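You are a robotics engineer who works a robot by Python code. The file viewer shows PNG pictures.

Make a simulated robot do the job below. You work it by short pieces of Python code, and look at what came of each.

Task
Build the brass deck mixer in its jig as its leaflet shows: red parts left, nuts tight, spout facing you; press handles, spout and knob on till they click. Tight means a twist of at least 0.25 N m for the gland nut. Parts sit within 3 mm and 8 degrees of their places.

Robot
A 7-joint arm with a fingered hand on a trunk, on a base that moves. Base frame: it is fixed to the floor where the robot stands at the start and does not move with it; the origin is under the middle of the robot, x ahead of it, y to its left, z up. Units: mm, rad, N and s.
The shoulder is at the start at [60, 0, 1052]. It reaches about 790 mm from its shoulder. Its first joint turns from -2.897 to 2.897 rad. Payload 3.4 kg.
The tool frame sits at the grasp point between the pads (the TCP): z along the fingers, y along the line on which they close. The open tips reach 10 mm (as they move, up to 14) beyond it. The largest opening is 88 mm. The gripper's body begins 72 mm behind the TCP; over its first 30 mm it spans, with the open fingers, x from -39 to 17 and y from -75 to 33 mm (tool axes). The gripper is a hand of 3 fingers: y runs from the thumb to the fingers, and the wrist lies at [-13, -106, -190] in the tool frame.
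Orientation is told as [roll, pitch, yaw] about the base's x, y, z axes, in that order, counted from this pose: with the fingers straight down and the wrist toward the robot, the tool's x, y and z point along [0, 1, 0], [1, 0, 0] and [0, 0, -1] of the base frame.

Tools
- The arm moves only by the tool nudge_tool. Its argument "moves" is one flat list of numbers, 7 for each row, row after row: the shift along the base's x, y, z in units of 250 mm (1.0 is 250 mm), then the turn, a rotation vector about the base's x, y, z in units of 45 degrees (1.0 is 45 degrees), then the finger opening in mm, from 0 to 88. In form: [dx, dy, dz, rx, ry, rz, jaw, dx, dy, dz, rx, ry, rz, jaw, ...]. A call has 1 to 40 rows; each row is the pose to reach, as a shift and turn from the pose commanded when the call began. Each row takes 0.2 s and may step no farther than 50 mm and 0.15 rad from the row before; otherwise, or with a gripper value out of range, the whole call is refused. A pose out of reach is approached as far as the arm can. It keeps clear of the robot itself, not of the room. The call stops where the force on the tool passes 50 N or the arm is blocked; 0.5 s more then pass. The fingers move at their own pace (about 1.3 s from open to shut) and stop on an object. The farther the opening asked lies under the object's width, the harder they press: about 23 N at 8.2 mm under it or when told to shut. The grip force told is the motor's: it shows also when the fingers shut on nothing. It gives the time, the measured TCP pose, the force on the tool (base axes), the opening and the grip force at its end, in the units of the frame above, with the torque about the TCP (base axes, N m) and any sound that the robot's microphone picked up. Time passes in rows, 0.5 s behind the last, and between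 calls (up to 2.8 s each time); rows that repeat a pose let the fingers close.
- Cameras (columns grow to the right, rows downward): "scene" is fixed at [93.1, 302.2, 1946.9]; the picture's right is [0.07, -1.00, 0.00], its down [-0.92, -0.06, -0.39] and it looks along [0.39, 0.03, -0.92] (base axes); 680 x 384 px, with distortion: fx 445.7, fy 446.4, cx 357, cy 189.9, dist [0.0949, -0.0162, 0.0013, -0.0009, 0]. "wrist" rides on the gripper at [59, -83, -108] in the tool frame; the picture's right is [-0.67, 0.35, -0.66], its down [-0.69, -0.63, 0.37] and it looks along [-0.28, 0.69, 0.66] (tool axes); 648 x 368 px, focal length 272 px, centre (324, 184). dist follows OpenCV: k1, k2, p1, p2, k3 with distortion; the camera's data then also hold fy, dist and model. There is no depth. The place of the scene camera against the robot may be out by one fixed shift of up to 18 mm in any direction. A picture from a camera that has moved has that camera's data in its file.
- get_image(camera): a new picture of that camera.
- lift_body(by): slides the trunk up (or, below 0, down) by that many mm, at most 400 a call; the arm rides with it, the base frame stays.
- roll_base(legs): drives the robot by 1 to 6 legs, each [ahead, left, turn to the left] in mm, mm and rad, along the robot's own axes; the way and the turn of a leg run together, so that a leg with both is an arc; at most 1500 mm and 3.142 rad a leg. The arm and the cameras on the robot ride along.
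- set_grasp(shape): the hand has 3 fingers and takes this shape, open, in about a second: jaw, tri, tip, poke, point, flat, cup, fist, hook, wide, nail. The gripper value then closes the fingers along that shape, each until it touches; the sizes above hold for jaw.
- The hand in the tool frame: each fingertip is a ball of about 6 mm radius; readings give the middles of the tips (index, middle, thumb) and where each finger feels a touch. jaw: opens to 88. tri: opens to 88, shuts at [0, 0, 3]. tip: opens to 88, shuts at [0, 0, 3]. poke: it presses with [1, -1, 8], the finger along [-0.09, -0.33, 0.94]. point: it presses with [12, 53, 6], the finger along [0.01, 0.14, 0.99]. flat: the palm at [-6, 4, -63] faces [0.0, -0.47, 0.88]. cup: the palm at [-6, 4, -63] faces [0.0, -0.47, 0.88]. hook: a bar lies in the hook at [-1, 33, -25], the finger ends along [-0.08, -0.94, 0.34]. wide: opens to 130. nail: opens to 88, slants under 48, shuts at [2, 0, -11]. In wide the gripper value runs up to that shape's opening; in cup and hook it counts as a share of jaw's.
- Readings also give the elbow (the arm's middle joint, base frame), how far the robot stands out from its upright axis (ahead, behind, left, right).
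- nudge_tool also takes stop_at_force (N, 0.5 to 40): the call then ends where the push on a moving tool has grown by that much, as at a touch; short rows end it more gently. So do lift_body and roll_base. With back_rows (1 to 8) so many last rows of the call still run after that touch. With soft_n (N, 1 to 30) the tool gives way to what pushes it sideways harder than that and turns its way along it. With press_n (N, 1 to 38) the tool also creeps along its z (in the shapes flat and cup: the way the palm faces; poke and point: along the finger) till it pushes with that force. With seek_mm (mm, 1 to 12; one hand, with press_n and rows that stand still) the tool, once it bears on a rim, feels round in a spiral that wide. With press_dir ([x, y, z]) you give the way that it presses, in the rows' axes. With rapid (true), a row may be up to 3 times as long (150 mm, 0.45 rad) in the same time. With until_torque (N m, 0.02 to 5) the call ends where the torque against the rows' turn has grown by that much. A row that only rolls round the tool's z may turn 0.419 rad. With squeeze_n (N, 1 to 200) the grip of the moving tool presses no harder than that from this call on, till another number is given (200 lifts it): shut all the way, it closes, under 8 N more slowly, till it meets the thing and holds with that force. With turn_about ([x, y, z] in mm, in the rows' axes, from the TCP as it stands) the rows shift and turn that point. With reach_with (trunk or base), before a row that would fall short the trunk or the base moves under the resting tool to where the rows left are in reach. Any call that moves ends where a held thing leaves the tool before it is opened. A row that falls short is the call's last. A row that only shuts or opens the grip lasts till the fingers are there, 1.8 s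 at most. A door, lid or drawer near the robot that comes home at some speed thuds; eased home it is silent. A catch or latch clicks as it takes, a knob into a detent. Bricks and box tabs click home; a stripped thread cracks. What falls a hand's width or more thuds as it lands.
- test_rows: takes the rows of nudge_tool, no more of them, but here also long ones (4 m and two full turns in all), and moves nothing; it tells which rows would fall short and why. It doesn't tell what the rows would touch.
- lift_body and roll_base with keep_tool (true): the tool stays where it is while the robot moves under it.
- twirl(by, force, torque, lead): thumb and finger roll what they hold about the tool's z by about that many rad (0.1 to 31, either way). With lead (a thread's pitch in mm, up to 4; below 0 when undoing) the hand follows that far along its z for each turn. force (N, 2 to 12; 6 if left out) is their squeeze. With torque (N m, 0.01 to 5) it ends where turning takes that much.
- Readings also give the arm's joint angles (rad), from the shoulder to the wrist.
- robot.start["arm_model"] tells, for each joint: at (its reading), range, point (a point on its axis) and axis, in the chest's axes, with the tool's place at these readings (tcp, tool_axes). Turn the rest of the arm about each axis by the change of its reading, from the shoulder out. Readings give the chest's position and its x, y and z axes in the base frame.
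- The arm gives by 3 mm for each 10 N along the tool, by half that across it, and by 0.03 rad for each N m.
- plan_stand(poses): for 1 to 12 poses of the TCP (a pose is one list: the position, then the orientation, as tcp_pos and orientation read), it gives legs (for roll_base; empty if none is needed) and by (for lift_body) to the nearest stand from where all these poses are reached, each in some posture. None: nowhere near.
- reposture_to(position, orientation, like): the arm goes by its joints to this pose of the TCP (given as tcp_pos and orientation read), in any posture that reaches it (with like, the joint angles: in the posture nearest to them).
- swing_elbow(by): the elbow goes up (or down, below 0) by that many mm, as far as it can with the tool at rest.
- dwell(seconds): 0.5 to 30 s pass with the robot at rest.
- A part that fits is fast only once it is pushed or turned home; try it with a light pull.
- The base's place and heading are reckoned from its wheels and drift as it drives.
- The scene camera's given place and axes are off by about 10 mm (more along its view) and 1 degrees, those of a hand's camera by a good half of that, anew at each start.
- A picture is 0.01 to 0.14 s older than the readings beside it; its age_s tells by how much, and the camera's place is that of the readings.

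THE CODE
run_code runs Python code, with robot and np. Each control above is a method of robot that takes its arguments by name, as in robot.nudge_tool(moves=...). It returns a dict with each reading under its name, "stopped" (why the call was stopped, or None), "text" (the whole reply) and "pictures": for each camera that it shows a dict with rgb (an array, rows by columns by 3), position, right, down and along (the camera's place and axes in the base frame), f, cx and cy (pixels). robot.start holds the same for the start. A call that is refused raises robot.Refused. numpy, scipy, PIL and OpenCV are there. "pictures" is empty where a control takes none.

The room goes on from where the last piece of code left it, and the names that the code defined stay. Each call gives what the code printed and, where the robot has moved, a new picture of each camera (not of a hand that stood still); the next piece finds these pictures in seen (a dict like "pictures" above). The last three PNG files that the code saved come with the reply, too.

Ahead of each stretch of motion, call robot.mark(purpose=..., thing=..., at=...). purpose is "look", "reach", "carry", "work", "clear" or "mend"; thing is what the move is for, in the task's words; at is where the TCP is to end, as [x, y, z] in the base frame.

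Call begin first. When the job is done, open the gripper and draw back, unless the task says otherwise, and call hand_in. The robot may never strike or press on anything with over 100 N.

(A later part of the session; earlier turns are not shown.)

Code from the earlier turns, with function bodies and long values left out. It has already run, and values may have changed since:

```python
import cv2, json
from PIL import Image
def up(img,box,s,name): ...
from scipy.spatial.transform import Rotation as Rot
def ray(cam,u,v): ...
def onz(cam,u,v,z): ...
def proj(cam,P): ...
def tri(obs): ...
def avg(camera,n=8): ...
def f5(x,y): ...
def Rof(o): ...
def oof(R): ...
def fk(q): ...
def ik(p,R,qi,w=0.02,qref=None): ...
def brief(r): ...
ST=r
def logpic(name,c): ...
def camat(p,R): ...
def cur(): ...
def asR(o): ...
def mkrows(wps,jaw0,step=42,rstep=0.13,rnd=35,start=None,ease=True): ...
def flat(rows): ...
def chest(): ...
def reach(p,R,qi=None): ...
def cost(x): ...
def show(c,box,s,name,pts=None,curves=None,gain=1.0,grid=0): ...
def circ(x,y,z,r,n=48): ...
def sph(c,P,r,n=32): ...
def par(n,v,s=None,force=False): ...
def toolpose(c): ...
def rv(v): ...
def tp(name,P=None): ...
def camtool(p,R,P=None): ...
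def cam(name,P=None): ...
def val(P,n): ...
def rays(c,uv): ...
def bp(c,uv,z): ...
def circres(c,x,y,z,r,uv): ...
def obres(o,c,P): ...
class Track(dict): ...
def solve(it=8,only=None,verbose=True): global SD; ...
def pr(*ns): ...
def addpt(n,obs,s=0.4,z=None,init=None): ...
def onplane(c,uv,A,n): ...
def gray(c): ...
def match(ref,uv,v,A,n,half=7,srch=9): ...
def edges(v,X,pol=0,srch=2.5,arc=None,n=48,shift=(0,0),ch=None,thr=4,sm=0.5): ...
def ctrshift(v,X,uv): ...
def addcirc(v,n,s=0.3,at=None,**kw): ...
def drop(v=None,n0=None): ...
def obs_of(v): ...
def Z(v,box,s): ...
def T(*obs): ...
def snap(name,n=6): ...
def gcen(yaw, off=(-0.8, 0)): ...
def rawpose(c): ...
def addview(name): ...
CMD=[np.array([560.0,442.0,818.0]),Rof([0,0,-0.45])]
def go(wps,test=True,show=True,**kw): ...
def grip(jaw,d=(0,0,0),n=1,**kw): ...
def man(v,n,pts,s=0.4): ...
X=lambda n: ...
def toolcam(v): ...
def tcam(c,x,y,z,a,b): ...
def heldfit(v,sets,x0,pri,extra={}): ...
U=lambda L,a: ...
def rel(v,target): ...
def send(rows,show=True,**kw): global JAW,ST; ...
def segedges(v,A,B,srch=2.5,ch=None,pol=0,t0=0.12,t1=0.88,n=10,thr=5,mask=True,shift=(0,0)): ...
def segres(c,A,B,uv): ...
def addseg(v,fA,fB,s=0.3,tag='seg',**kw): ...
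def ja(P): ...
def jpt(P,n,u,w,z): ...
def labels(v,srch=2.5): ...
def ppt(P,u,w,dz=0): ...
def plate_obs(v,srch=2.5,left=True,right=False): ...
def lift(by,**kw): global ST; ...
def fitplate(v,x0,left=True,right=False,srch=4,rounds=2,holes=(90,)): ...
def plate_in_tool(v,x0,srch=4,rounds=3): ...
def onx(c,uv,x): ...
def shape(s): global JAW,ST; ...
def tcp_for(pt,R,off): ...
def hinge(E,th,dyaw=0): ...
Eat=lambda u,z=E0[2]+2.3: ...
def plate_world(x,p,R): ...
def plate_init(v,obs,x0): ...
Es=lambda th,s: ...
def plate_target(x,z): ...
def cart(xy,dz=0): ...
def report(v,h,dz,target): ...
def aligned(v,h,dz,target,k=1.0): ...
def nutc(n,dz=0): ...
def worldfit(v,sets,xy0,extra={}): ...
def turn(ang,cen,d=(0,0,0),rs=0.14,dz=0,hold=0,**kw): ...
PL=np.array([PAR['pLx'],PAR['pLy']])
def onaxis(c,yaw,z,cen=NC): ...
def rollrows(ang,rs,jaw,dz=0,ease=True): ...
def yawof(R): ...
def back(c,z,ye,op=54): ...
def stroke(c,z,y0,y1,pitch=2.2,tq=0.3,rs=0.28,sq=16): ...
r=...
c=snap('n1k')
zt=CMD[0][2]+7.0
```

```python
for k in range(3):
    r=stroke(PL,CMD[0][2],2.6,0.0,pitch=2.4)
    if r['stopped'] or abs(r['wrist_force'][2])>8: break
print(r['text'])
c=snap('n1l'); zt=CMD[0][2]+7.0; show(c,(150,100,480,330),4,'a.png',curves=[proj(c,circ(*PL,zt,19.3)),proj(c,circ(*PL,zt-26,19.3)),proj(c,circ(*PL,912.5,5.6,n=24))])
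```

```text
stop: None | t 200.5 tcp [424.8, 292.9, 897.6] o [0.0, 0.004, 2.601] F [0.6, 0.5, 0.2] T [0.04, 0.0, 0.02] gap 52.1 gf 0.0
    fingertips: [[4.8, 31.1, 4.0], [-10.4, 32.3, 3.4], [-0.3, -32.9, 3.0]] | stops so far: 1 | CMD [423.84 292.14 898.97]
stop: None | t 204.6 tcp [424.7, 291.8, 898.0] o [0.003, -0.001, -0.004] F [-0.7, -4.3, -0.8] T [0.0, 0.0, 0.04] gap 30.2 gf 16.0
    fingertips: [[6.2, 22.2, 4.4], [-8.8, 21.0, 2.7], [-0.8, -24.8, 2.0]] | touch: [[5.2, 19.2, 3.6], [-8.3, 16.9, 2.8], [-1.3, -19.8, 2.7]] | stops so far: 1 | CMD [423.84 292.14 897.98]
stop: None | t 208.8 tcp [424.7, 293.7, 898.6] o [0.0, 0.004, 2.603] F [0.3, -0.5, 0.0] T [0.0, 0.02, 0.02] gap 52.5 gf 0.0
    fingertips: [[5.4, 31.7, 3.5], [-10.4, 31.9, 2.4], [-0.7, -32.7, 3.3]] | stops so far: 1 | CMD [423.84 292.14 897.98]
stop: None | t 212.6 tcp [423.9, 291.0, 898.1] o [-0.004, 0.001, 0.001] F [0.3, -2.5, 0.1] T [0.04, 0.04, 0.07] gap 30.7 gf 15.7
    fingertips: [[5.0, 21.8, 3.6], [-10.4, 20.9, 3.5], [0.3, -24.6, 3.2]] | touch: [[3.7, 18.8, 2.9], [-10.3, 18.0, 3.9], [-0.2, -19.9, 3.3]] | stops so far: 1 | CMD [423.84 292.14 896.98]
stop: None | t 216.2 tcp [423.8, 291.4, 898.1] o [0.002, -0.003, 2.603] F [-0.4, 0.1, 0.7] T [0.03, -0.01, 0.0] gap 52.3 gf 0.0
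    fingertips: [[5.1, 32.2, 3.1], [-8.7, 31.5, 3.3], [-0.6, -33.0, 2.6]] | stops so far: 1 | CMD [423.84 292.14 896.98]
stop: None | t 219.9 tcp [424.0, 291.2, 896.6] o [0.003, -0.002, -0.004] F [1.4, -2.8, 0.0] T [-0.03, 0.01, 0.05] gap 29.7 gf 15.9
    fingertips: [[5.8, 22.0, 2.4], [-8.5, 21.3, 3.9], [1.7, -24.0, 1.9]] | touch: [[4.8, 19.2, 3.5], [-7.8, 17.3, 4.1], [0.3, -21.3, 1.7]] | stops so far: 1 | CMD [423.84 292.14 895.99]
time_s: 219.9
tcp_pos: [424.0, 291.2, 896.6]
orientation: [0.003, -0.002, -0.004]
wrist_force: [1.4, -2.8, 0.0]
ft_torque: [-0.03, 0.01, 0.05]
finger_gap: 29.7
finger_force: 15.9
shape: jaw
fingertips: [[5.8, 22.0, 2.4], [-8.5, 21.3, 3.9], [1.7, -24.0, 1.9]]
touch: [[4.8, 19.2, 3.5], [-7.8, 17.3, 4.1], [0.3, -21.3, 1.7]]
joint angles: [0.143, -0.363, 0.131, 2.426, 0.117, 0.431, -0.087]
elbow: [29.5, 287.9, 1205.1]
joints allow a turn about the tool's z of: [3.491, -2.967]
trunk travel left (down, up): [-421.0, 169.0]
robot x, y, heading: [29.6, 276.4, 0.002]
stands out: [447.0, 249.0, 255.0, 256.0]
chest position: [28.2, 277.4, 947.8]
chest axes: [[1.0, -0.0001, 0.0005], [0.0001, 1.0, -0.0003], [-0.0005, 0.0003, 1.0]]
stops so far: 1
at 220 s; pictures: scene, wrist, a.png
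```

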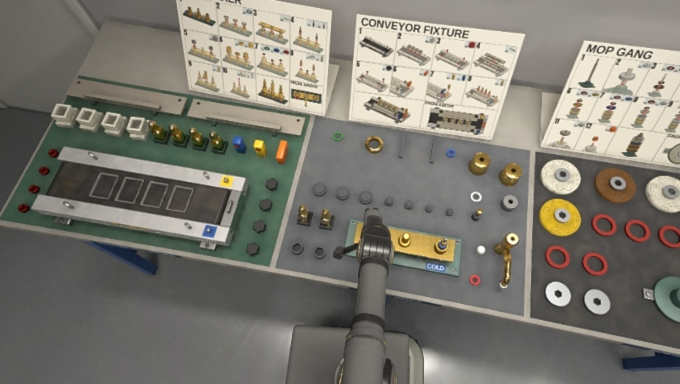

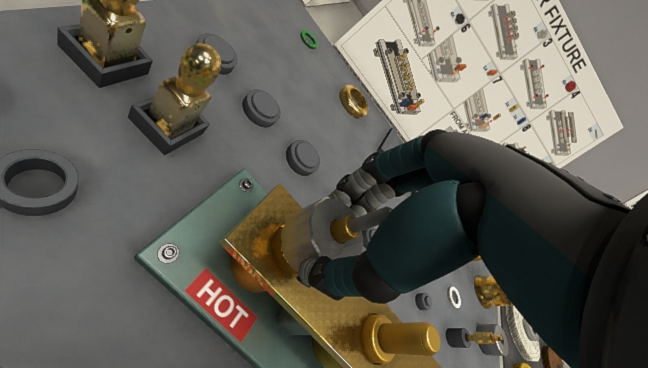

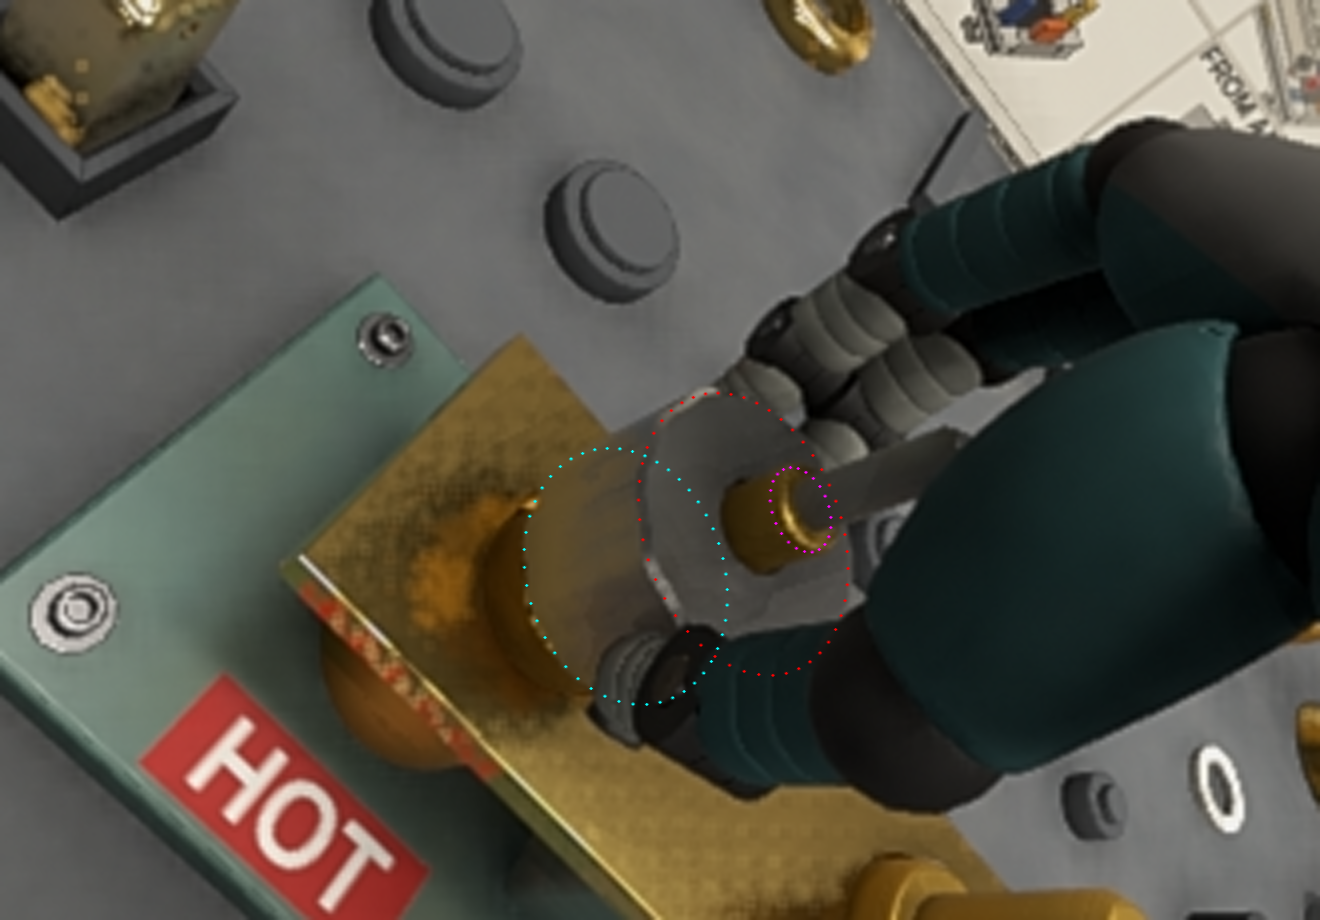

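```python
for k in range(2):
    r=stroke(PL,CMD[0][2]+0.3,2.6,0.0,pitch=2.0,rs=0.2)
    if r['stopped'] or abs(r['wrist_force'][2])>8 or r['ft_torque'][2]>0.15: break
print(r['text'])
c=snap('n1m'); zt=CMD[0][2]+7.0; show(c,(150,100,480,330),4,'a.png',curves=[proj(c,circ(*PL,zt,19.3)),proj(c,circ(*PL,zt-26,19.3)),proj(c,circ(*PL,912.5,5.6,n=24))])
```

```text
stop: None | t 223.4 tcp [424.7, 291.6, 896.3] o [0.004, 0.0, 2.605] F [-0.1, 0.3, 1.1] T [-0.02, 0.02, -0.02] gap 53.3 gf 0.0
    fingertips: [[4.8, 32.2, 3.7], [-9.6, 31.5, 3.4], [0.5, -33.4, 2.3]] | stops so far: 1 | CMD [423.84 292.14 896.29]
stop: None | t 228.0 tcp [425.4, 291.4, 895.5] o [-0.002, -0.001, 0.003] F [1.0, -1.9, 0.6] T [-0.02, -0.01, 0.01] gap 30.0 gf 16.0
    fingertips: [[4.7, 22.1, 4.5], [-8.5, 20.7, 2.8], [0.3, -24.0, 2.4]] | touch: [[5.2, 19.0, 4.6], [-6.7, 16.7, 3.1], [0.9, -21.4, 3.6]] | stops so far: 1 | CMD [423.84 292.14 895.46]
stop: None | t 231.5 tcp [424.7, 294.0, 895.8] o [0.005, 0.0, 2.604] F [-0.6, 0.3, -0.4] T [-0.02, 0.02, -0.01] gap 54.1 gf 0.1
    fingertips: [[5.8, 32.3, 3.9], [-9.3, 31.7, 4.2], [0.3, -32.9, 3.4]] | stops so far: 1 | CMD [423.84 292.14 895.76]
stop: None | t 235.7 tcp [425.6, 291.3, 894.4] o [0.002, 0.0, -0.004] F [1.3, -3.4, -0.6] T [0.02, -0.01, 0.03] gap 30.0 gf 16.0
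    fingertips: [[5.0, 22.1, 3.1], [-10.0, 20.5, 2.7], [-1.2, -24.3, 2.7]] | touch: [[3.7, 18.1, 2.9], [-7.6, 16.3, 2.8], [-0.1, -20.7, 2.0]] | stops so far: 1 | CMD [423.84 292.14 894.93]
time_s: 235.7
tcp_pos: [425.6, 291.3, 894.4]
orientation: [0.002, 0.0, -0.004]
wrist_force: [1.3, -3.4, -0.6]
ft_torque: [0.02, -0.01, 0.03]
finger_gap: 30.0
finger_force: 16.0
shape: jaw
fingertips: [[5.0, 22.1, 3.1], [-10.0, 20.5, 2.7], [-1.2, -24.3, 2.7]]
touch: [[3.7, 18.1, 2.9], [-7.6, 16.3, 2.8], [-0.1, -20.7, 2.0]]
joint angles: [0.07, -0.354, 0.068, 2.428, 0.051, 0.422, -0.031]
elbow: [28.3, 280.6, 1204.3]
joints allow a turn about the tool's z of: [1.222, -2.793]
trunk travel left (down, up): [-421.0, 169.0]
robot x, y, heading: [29.6, 276.4, 0.002]
stands out: [447.0, 249.0, 255.0, 256.0]
chest position: [28.2, 277.3, 948.1]
chest axes: [[1.0, -0.0001, 0.0004], [0.0001, 1.0, -0.0001], [-0.0004, 0.0001, 1.0]]
stops so far: 1
at 236 s; pictures: scene, wrist, a.png
```

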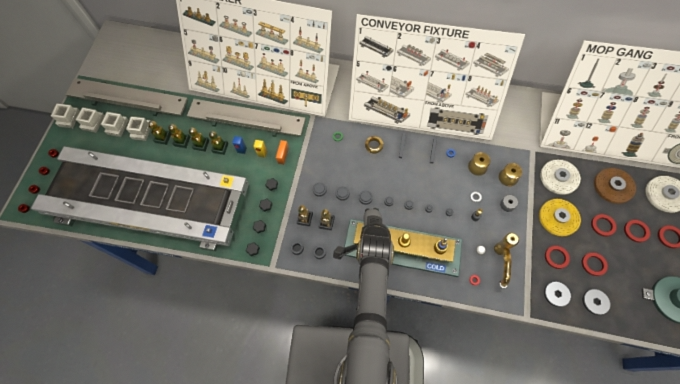

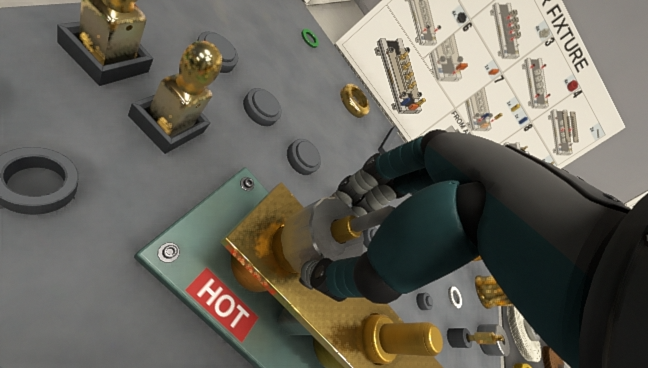

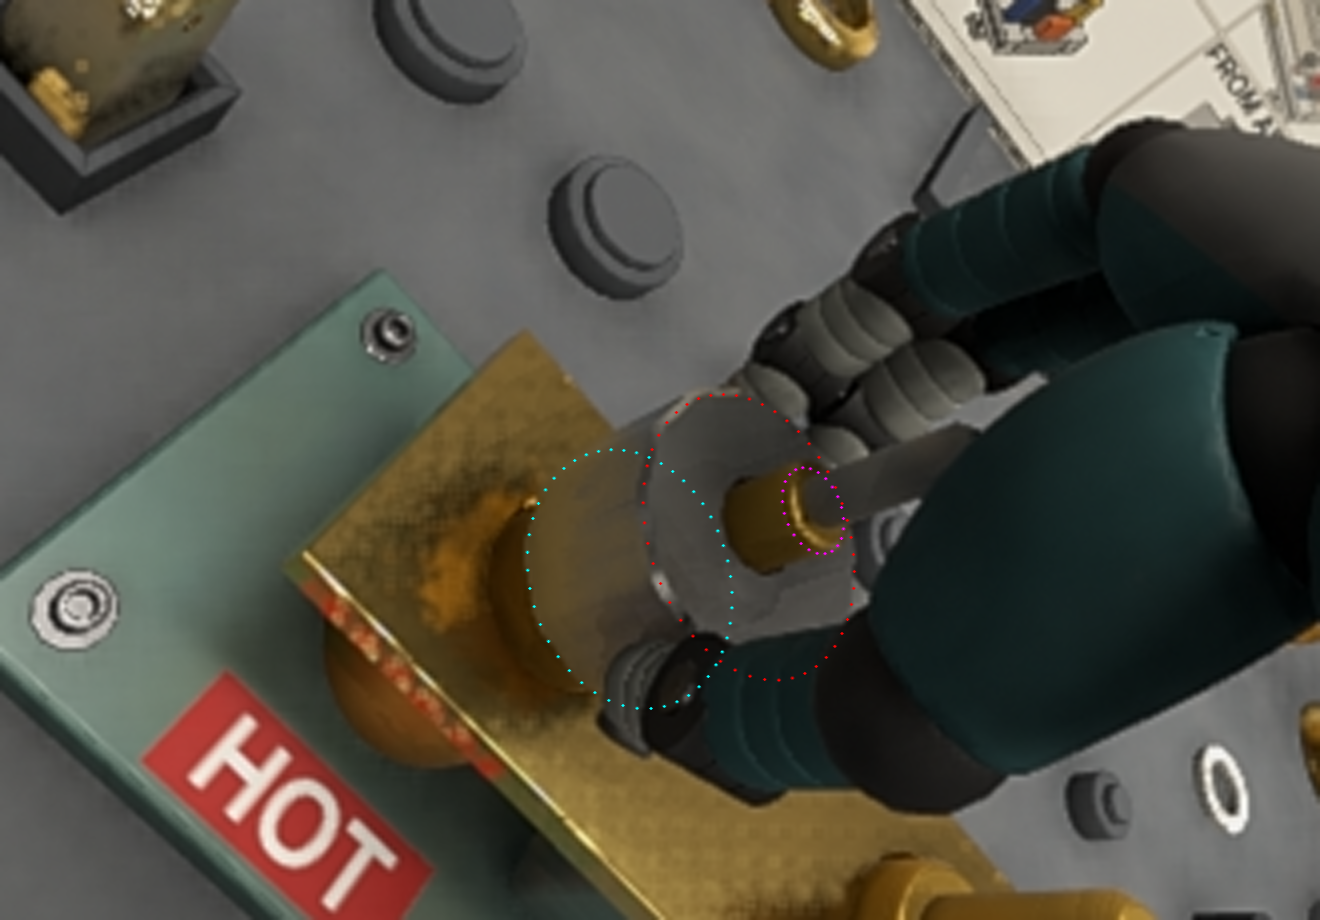

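```python
for k in range(3):
    r=stroke(PL,CMD[0][2],2.6,0.0,pitch=2.0,rs=0.22)
    if r['stopped'] or abs(r['wrist_force'][2])>8 or r['ft_torque'][2]>0.15: break
print(r['text'])
c=snap('n1n'); zt=CMD[0][2]+7.0; show(c,(150,100,480,330),4,'a.png',curves=[proj(c,circ(*PL,zt,19.3)),proj(c,circ(*PL,zt-26,19.3)),proj(c,circ(*PL,912.5,5.6,n=24))])
```

```text
stop: None | t 239.3 tcp [425.3, 292.9, 894.3] o [0.003, 0.003, 2.603] F [-0.9, -0.2, -0.2] T [0.02, 0.01, 0.01] gap 51.0 gf 0.0
    fingertips: [[5.1, 33.1, 2.9], [-9.4, 32.4, 3.6], [0.3, -33.4, 1.7]] | stops so far: 1 | CMD [423.84 292.14 894.93]
stop: stopped in row 11: the torque grew by the amount asked; the commanded pose is now the measured one | t 243.5 tcp [426.0, 290.8, 894.6] o [0.0, -0.003, 0.848] F [3.4, -3.2, -0.1] T [-0.02, -0.01, 0.31] gap 30.1 gf 16.1
    fingertips: [[4.7, 22.2, 3.2], [-9.7, 20.2, 2.9], [-0.5, -24.2, 1.7]] | touch: [[4.9, 19.2, 2.6], [-8.1, 15.6, 3.0], [1.2, -19.9, 1.9]] | stops so far: 1 | CMD [423.84 292.14 894.38]
time_s: 243.5
tcp_pos: [426.0, 290.8, 894.6]
orientation: [0.0, -0.003, 0.848]
wrist_force: [3.4, -3.2, -0.1]
ft_torque: [-0.02, -0.01, 0.31]
finger_gap: 30.1
finger_force: 16.1
shape: jaw
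fingertips: [[4.7, 22.2, 3.2], [-9.7, 20.2, 2.9], [-0.5, -24.2, 1.7]]
touch: [[4.9, 19.2, 2.6], [-8.1, 15.6, 3.0], [1.2, -19.9, 1.9]]
joint angles: [-0.452, -0.166, -0.672, 2.227, 0.648, 0.822, -1.473]
elbow: [84.7, 251.2, 1210.5]
joints allow a turn about the tool's z of: [2.094, -2.094]
trunk travel left (down, up): [-422.0, 168.0]
robot x, y, heading: [29.6, 276.4, 0.002]
stands out: [444.0, 249.0, 255.0, 256.0]
chest position: [28.5, 277.1, 948.1]
chest axes: [[1.0, 0.0, 0.0001], [0.0, 1.0, 0.0], [-0.0001, 0.0, 1.0]]
stops so far: 1
stopped in row 11: the torque grew by the amount asked; the commanded pose is now the measured one
at 244 s; pictures: scene, wrist, a.png
```

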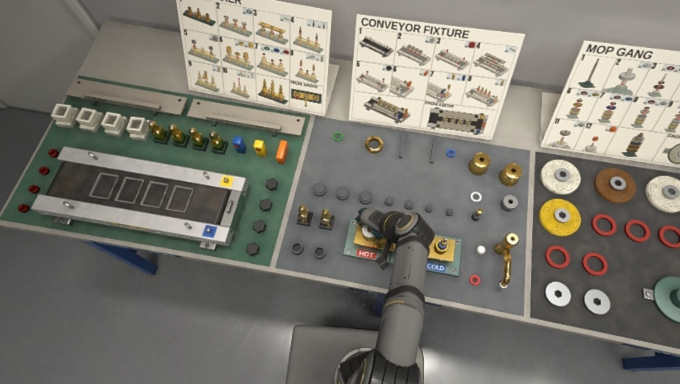

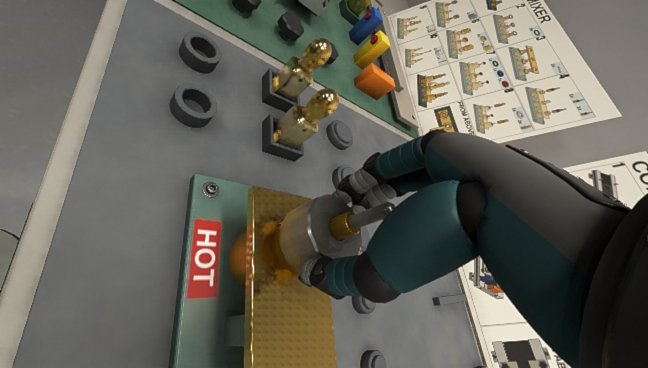

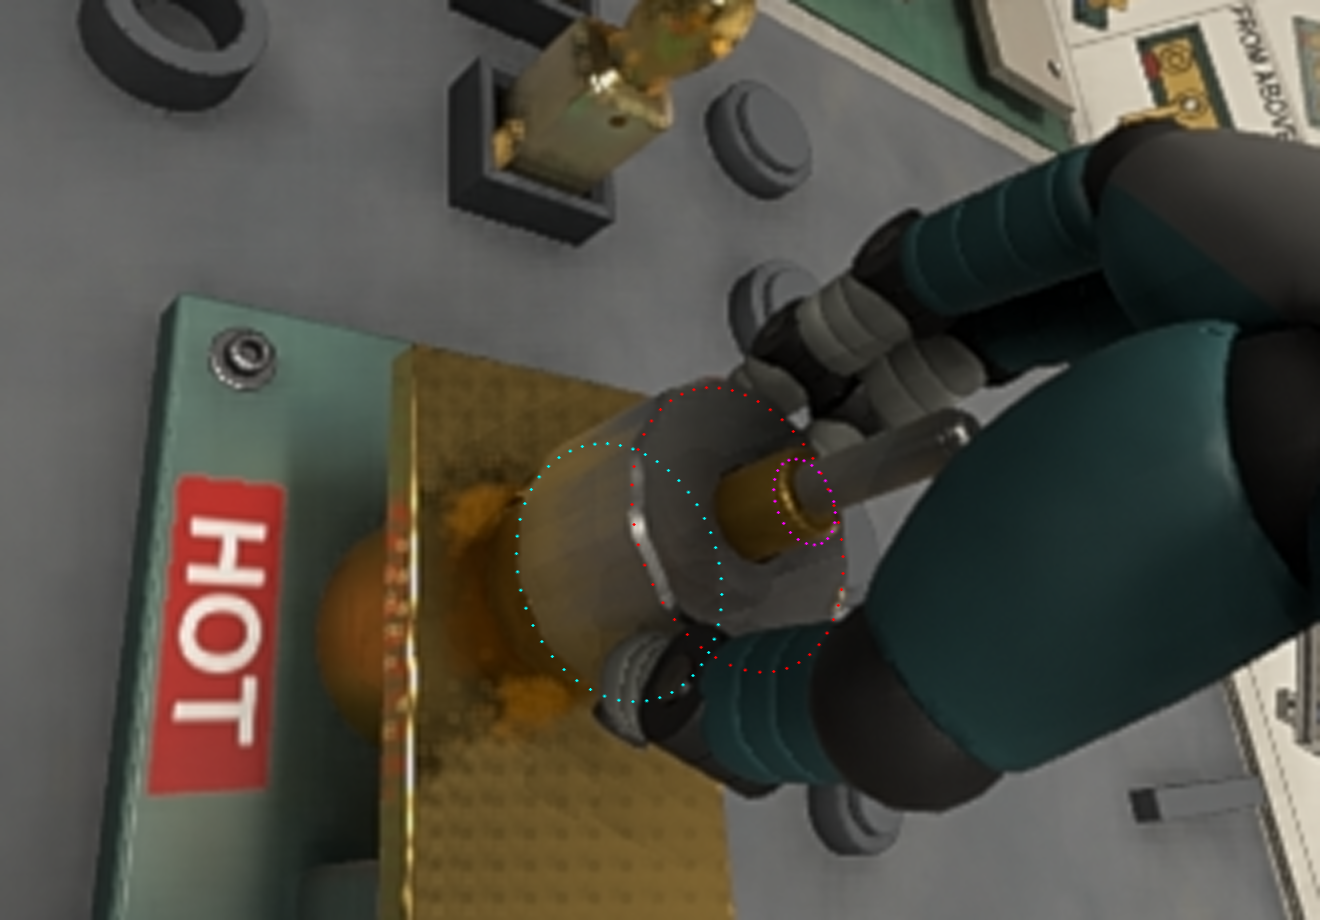

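```python
r=robot.get_image(camera='scene'); print([k for k in r if k!='pictures'])
CMD[0]=np.array(ST['tcp_pos'],float); CMD[1]=Rof(ST['orientation'])
r=send(rollrows(-0.3,0.03,0,ease=False),until_torque=0.13,squeeze_n=22)
print(r['text'])
```

```text
['stopped', 'text', 'taken']
stop: None | t 246.9 tcp [427.8, 286.8, 895.0] o [0.0, -0.01, 0.553] F [4.8, -10.2, -0.6] T [-0.02, -0.02, 0.24] gap 27.9 gf 22.0
    fingertips: [[1.8, 22.3, 2.6], [-9.0, 18.2, 2.5], [-2.5, -21.9, 1.6]] | touch: [[2.6, 19.4, 2.7], [-7.0, 14.9, 1.4], [0.2, -19.1, 2.0]] | stops so far: 1 | CMD [426.  290.8 894.6]
time_s: 246.9
tcp_pos: [427.8, 286.8, 895.0]
orientation: [0.0, -0.01, 0.553]
wrist_force: [4.8, -10.2, -0.6]
ft_torque: [-0.02, -0.02, 0.24]
finger_gap: 27.9
finger_force: 22.0
shape: jaw
fingertips: [[1.8, 22.3, 2.6], [-9.0, 18.2, 2.5], [-2.5, -21.9, 1.6]]
touch: [[2.6, 19.4, 2.7], [-7.0, 14.9, 1.4], [0.2, -19.1, 2.0]]
joint angles: [-0.368, -0.274, -0.531, 2.328, 0.515, 0.606, -1.096]
elbow: [55.2, 246.1, 1205.4]
joints allow a turn about the tool's z of: [4.014, -2.269]
trunk travel left (down, up): [-422.0, 168.0]
robot x, y, heading: [29.6, 276.4, 0.002]
stands out: [450.0, 249.0, 255.0, 256.0]
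chest position: [29.2, 276.2, 948.4]
chest axes: [[1.0, -0.0002, -0.0001], [0.0002, 1.0, 0.0008], [0.0001, -0.0008, 1.0]]
stops so far: 1
at 247 s; pictures: scene, wrist
```

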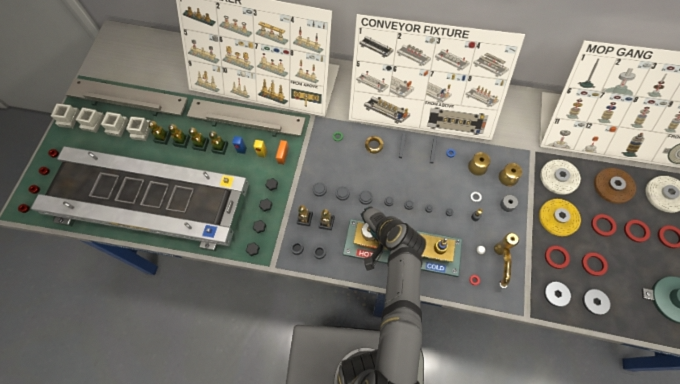

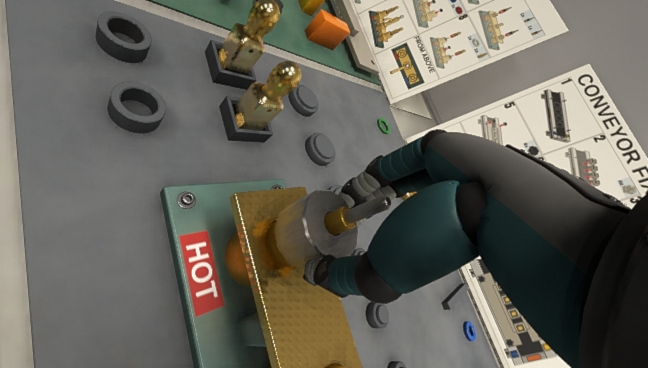

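```python
c=snap('n1o')
robot.mark(purpose='work',thing='left gland nut',at=[PL[0],PL[1],893])
r=grip(50); 
r=go([(onaxis(PL,1.3,892.5,cen=(-2.3,-0.5)),1.3,50)],rstep=0.145)
c=snap('n1p')
def nutfit(v,c0,zt,arcs=None):
    e=edges(v,(c0[0],c0[1],zt,18.9),srch=4,thr=3); return e
ims=[]
for v in ['n1n','n1o','n1p']:
    c=cam(v); show(c,(250,160,400,300),6,'t.png',curves=[proj(c,circ(*PL,901.3,19.3)),proj(c,circ(*PL,875.3,19.3)),proj(c,circ(*PL,912.5,5.6,n=24))],gain=1.5); ims.append(np.array(Image.open('t.png')))
Image.fromarray(np.hstack(ims[:2])).save('a.png'); Image.fromarray(ims[2]).save('b.png')
```

```text
stop: None | t 248.8 tcp [426.3, 288.3, 894.6] o [-0.002, -0.01, 0.551] F [0.4, -0.8, 0.2] T [-0.02, 0.01, -0.01] gap 49.6 gf 0.0
    mean force: [1.24, -3.08, -0.36] | fingertips: [[4.9, 30.9, 3.0], [-9.8, 31.4, 3.0], [-0.3, -31.5, 2.5]] | stops so far: 1 | CMD [426.  290.8 894.6]
stop: None | t 250.9 tcp [421.5, 293.0, 894.0] o [0.0, 0.002, 1.309] F [0.0, 0.2, 0.5] T [-0.05, 0.02, 0.01] gap 49.2 gf 0.1
    fingertips: [[4.9, 30.9, 3.0], [-9.8, 31.4, 3.0], [-0.3, -31.5, 2.5]] | stops so far: 1 | CMD [421.76 293.24 892.5 ]
at 251 s; pictures: scene, wrist, t.png, a.png, b.png
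```

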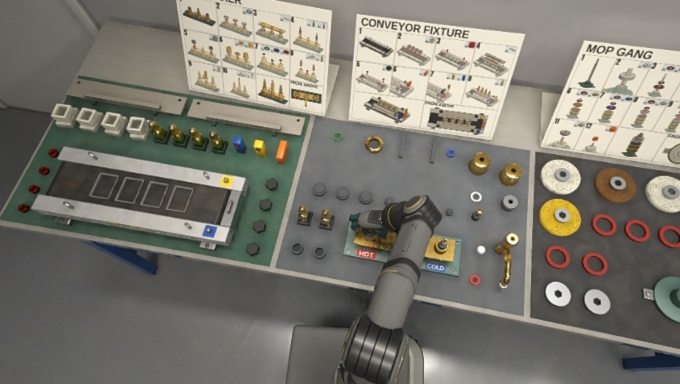

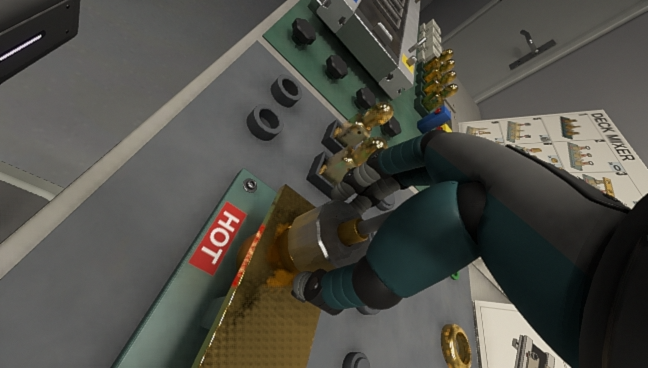

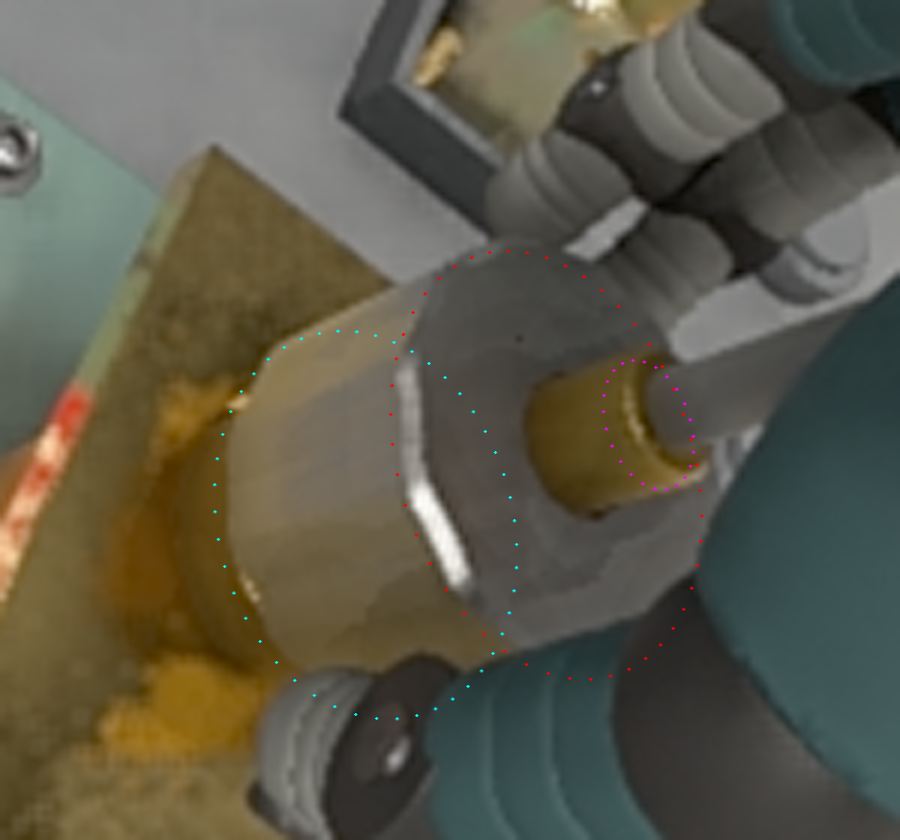

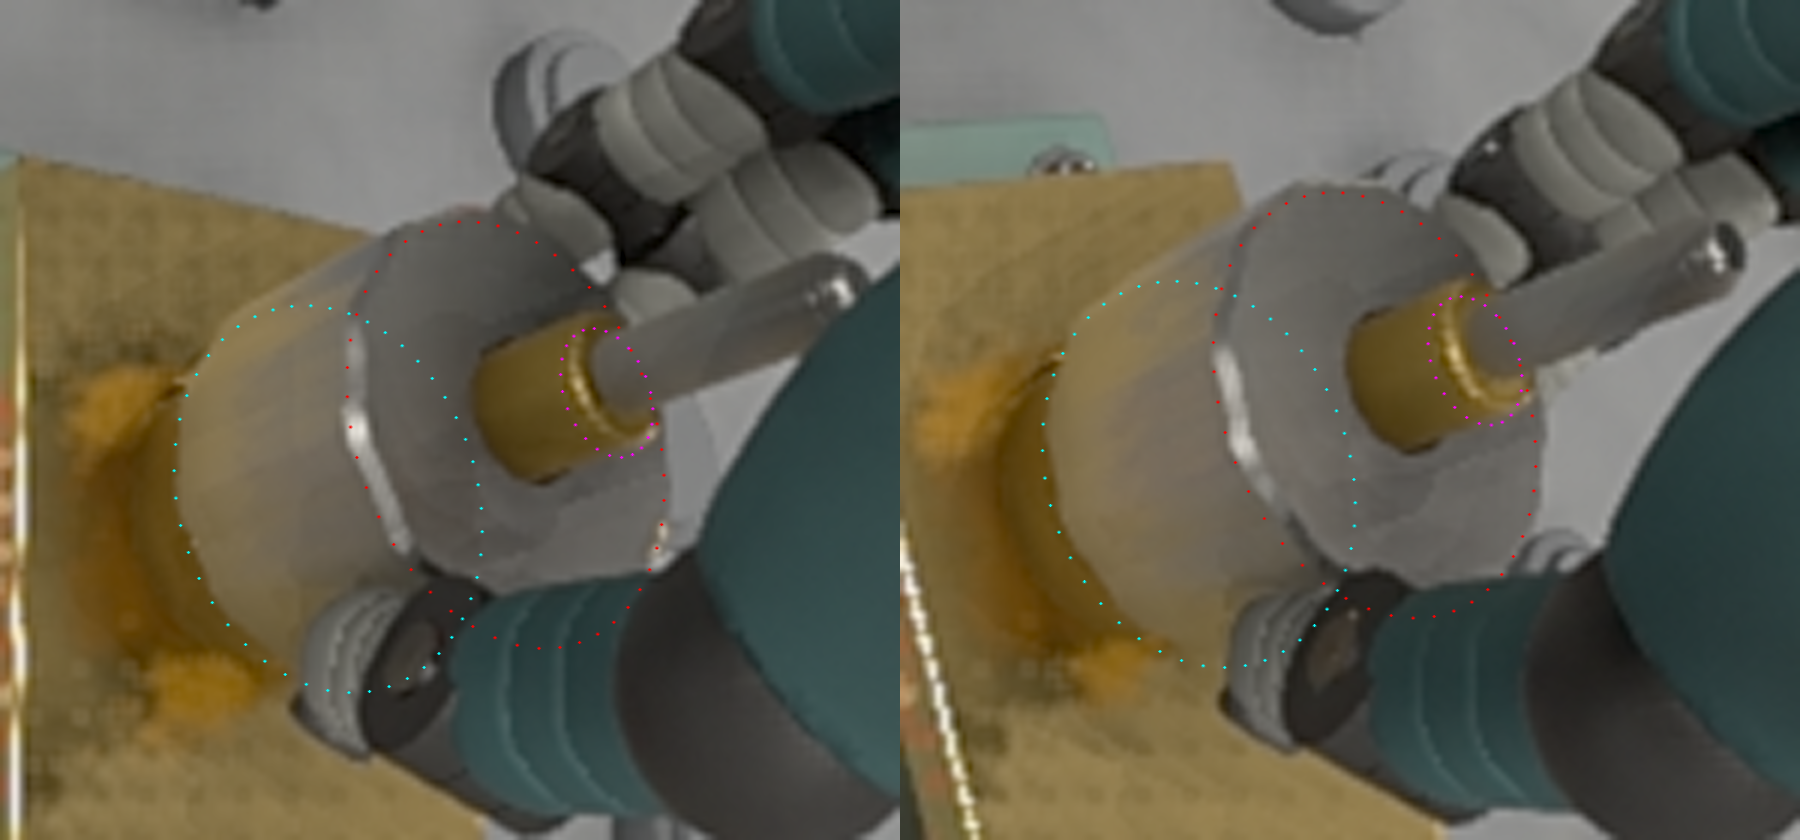

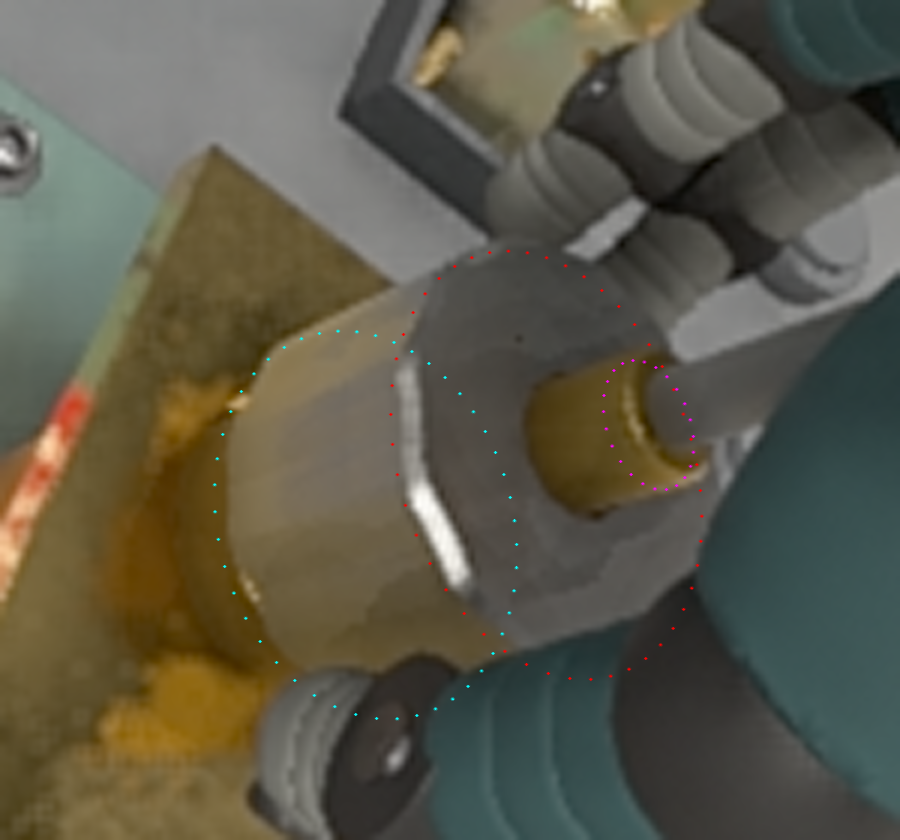

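```python
a=Z('n1p',(250,160),6)
h,cu=heldfit('n1p',[(0.6,19.1,U([(510,238),(450,268),(410,320),(397,365),(408,500),(450,585),(665,330)],a)),(26,19.1,U([(270,352),(232,420),(228,540),(258,620)],a)),(0,6.5,U([(540,378),(524,420),(545,487),(595,518)],a))],np.array([-2.3,-0.5,-8,0,0]),[5,5,1.0,0.004,0.004])
p,R=tp('n1p'); print(p, p+R@h[:3])
```

```text
held [  0.02  -2.89 -13.08] tilt [-8.46 -3.88] {} sd [0.27 0.41 0.59] [7.43 4.42] chi 48.6
[422.08 293.39 893.25] [421.31 290.62 906.34]
at 251 s; pictures: none, as the robot has not moved
```

```python
NC2=(-2.3,-0.5)
r=grip(0,squeeze_n=200); assert not r['stopped']
r=turn(-0.4,NC2,rs=0.04,until_torque=0.4)
def axtq(r,c):
    d=(np.array(r['tcp_pos'][:2])-c)/1000; F=r['wrist_force']; return r['ft_torque'][2]+d[0]*F[1]-d[1]*F[0]
print(axtq(r,PL))
c=snap('n1q')
ims=[]
for v in ['n1p','n1q']:
    c=cam(v); show(c,(250,160,400,300),6,'t.png',curves=[proj(c,circ(*PL,901.3,19.3,n=72))],gain=1.5); ims.append(np.array(Image.open('t.png')))
Image.fromarray(np.hstack(ims[:2])).save('t.png')
```

```text
stop: None | t 252.6 tcp [420.9, 294.5, 892.2] o [0.002, 0.002, 1.307] F [-2.1, -0.4, -0.4] T [0.01, 0.02, 0.03] gap 29.7 gf 16.1
    mean force: [-0.3, 0.04, 0.17] | fingertips: [[5.2, 20.6, 3.1], [-9.9, 22.4, 3.2], [1.6, -24.1, 1.9]] | touch: [[4.2, 18.2, 3.7], [-9.3, 18.2, 3.1], [0.0, -20.8, 2.2]] | stops so far: 1 | CMD [421.76 293.24 892.5 ]
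stop: None | t 256.2 tcp [418.4, 298.3, 892.0] o [0.003, 0.0, 0.918] F [-10.9, 8.3, 0.4] T [0.01, 0.01, 0.13] gap 25.6 gf 23.0
    fingertips: [[5.0, 16.1, 3.2], [-9.0, 21.1, 3.1], [6.3, -19.0, 2.0]] | touch: [[3.8, 13.0, 2.4], [-9.8, 19.2, 3.2], [2.8, -17.3, 2.5]] | stops so far: 1 | CMD [422.35 293.96 892.5 ]
0.15194189297318023
at 256 s; pictures: scene, wrist, t.png
```

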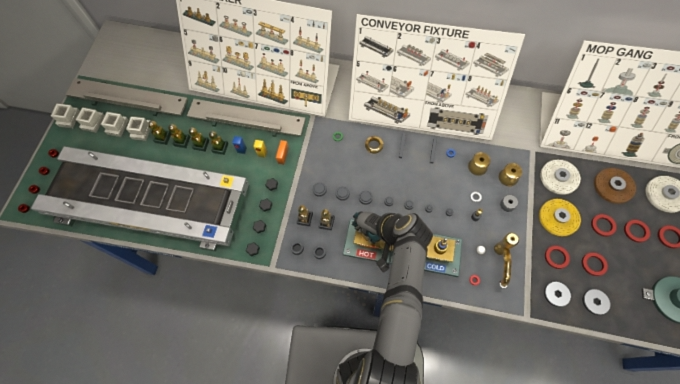

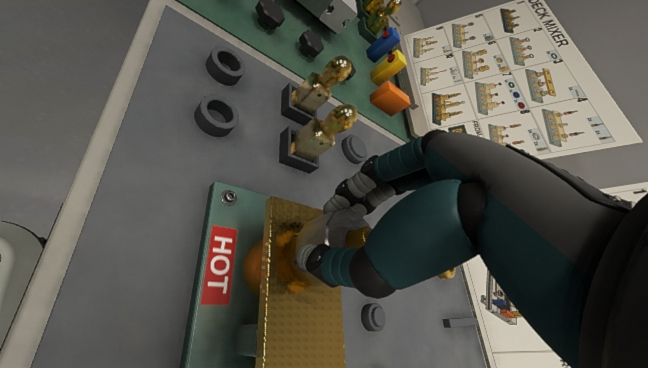

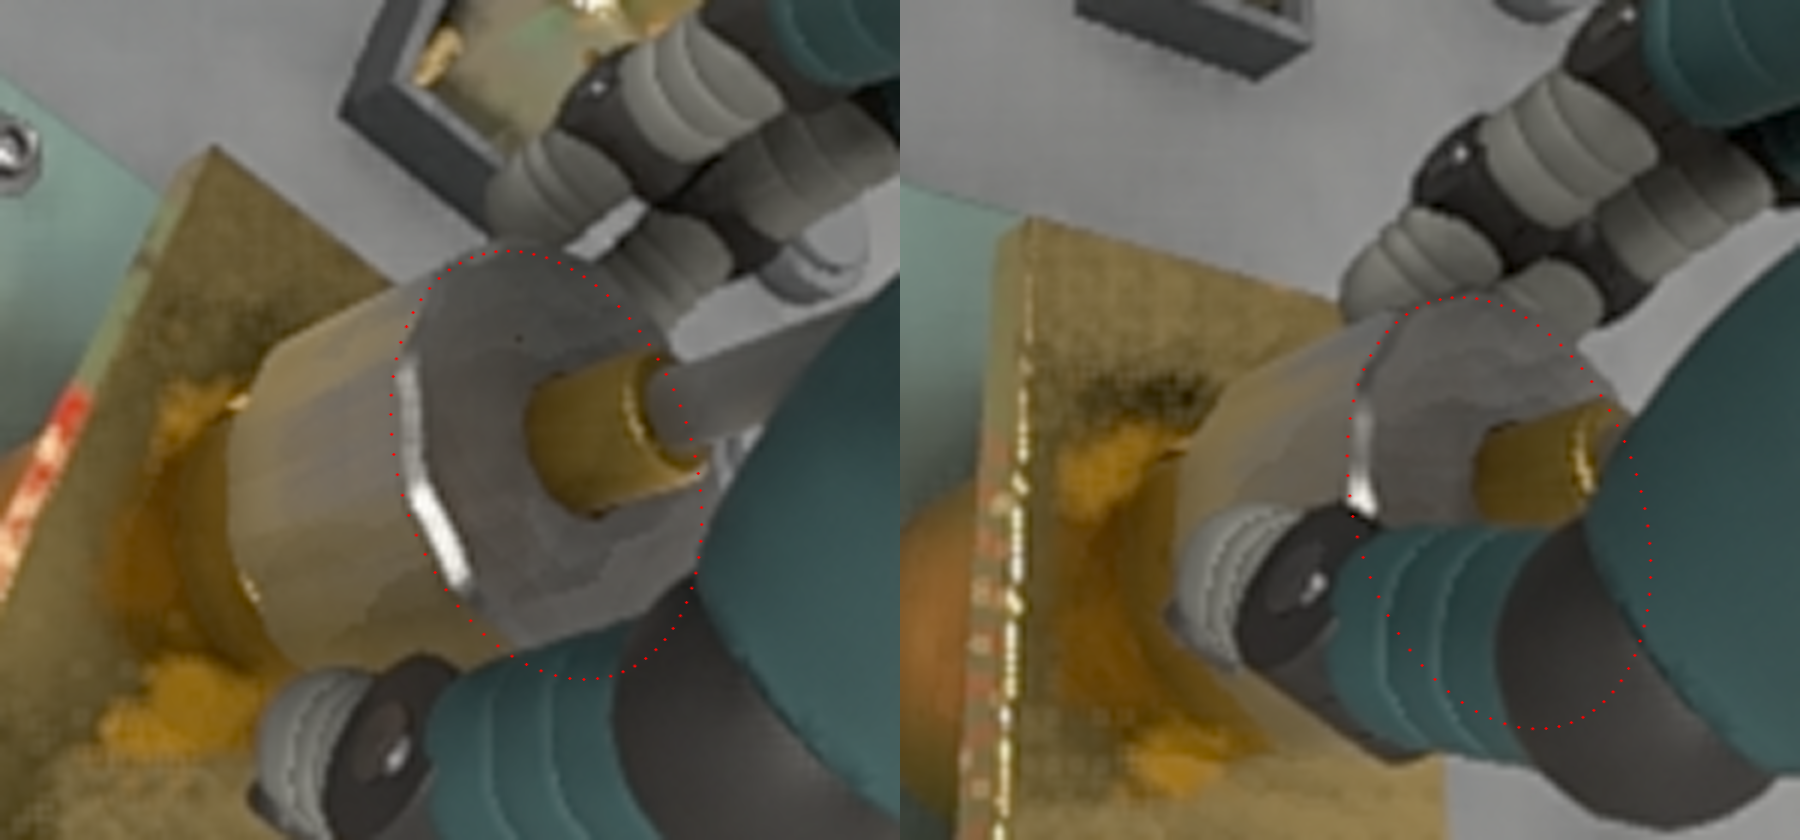

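```python
from scipy.ndimage import map_coordinates
def unwrap(v,c0,z0,z1,r0,r1,a0=0,a1=360,n=720,m=80,gain=1.5):
    c=cam(v); A=np.radians(np.linspace(a0,a1,n)); t=np.linspace(0,1,m)
    AA,TT=np.meshgrid(A,t); Rr=r0+(r1-r0)*TT; Zz=z0+(z1-z0)*TT
    P=np.stack([c0[0]+Rr*np.cos(AA),c0[1]+Rr*np.sin(AA),Zz],-1).reshape(-1,3); uv=proj(c,P)
    im=np.stack([map_coordinates(c['fl'][:,:,k],[uv[:,1],uv[:,0]],order=3,mode='nearest') for k in range(3)],-1).reshape(m,n,3)
    return np.clip(im*gain,0,255).astype(np.uint8)
out=[]
for v in ['n1n','n1o','n1p','n1q']:
    im=unwrap(v,PL,900.8,900.8,14,24,90,330,n=1440,m=160).copy()
    for d in range(90,331,10):
        x=int((d-90)*6); cv2.line(im,(x,0),(x,8),(255,255,0),1)
        if d%30==0: cv2.putText(im,str(d),(x-12,22),0,0.45,(255,255,0),1)
    out.append(im)
Image.fromarray(np.vstack(out)).save('a.png')
```

```text
at 256 s; pictures: a.png
```

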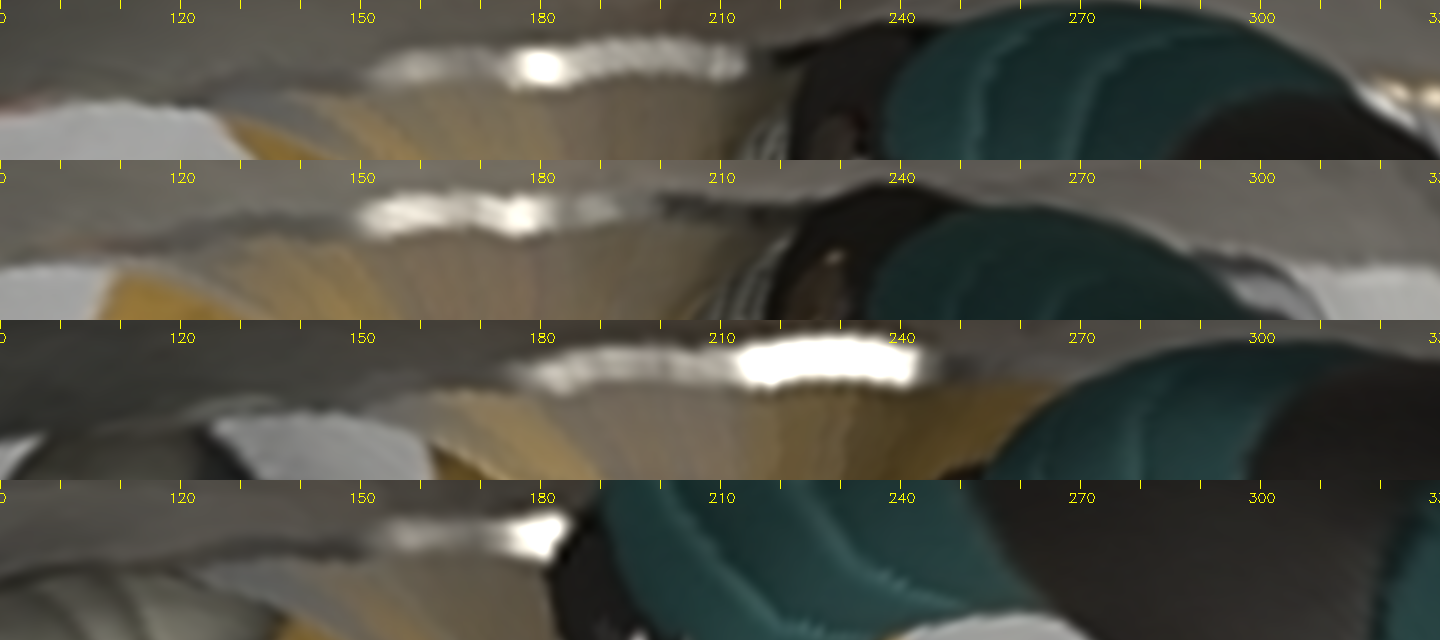

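```python
r=grip(48)
r=grip(0,n=3,squeeze_n=200); assert not r['stopped']
if np.hypot(*r['wrist_force'][:2])<6:
    r=turn(-0.42,NC2,rs=0.14,until_torque=0.36)
    print(axtq(r,PL))
c=snap('n1r')
Image.fromarray(np.vstack([unwrap(v,PL,900.8,900.8,14,24,90,330,n=1440,m=160) for v in ['n1n','n1r']])).save('a.png')
```

```text
stop: None | t 258.6 tcp [418.4, 300.1, 891.3] o [0.007, 0.002, 0.92] F [0.6, 0.4, 0.0] T [0.01, 0.01, -0.01] gap 47.3 gf 0.0
    mean force: [-1.74, 0.95, 0.17] | fingertips: [[5.7, 30.1, 2.5], [-9.5, 29.7, 4.5], [-0.1, -31.1, 1.5]] | stops so far: 1 | CMD [422.35 293.96 892.5 ]
stop: None | t 260.5 tcp [415.1, 300.7, 891.8] o [0.007, 0.002, 0.922] F [-4.0, 2.2, -0.1] T [0.03, 0.0, -0.01] gap 27.1 gf 22.6
    mean force: [-0.77, 1.16, 0.09] | fingertips: [[5.7, 15.5, 4.3], [-8.4, 22.2, 3.4], [1.9, -20.0, 2.3]] | touch: [[2.8, 11.4, 2.9], [-9.7, 17.9, 3.5], [-0.2, -17.2, 1.5]] | stops so far: 1 | CMD [422.35 293.96 892.5 ]
stop: None | t 261.8 tcp [419.3, 310.0, 891.3] o [0.006, 0.0, 0.506] F [-7.3, 38.5, -0.2] T [0.09, -0.02, 0.3] gap 13.5 gf 22.8
    fingertips: [[3.3, 7.0, 2.3], [-9.3, 19.0, 4.3], [8.0, 1.4, -4.3]] | touch: [[1.3, 5.8, 4.4], [-10.0, 16.1, 2.7], [4.0, 0.1, -3.2]] | stops so far: 1 | CMD [423.23 294.41 892.5 ]
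0.2554205060913481
at 262 s; pictures: scene, wrist, a.png
```

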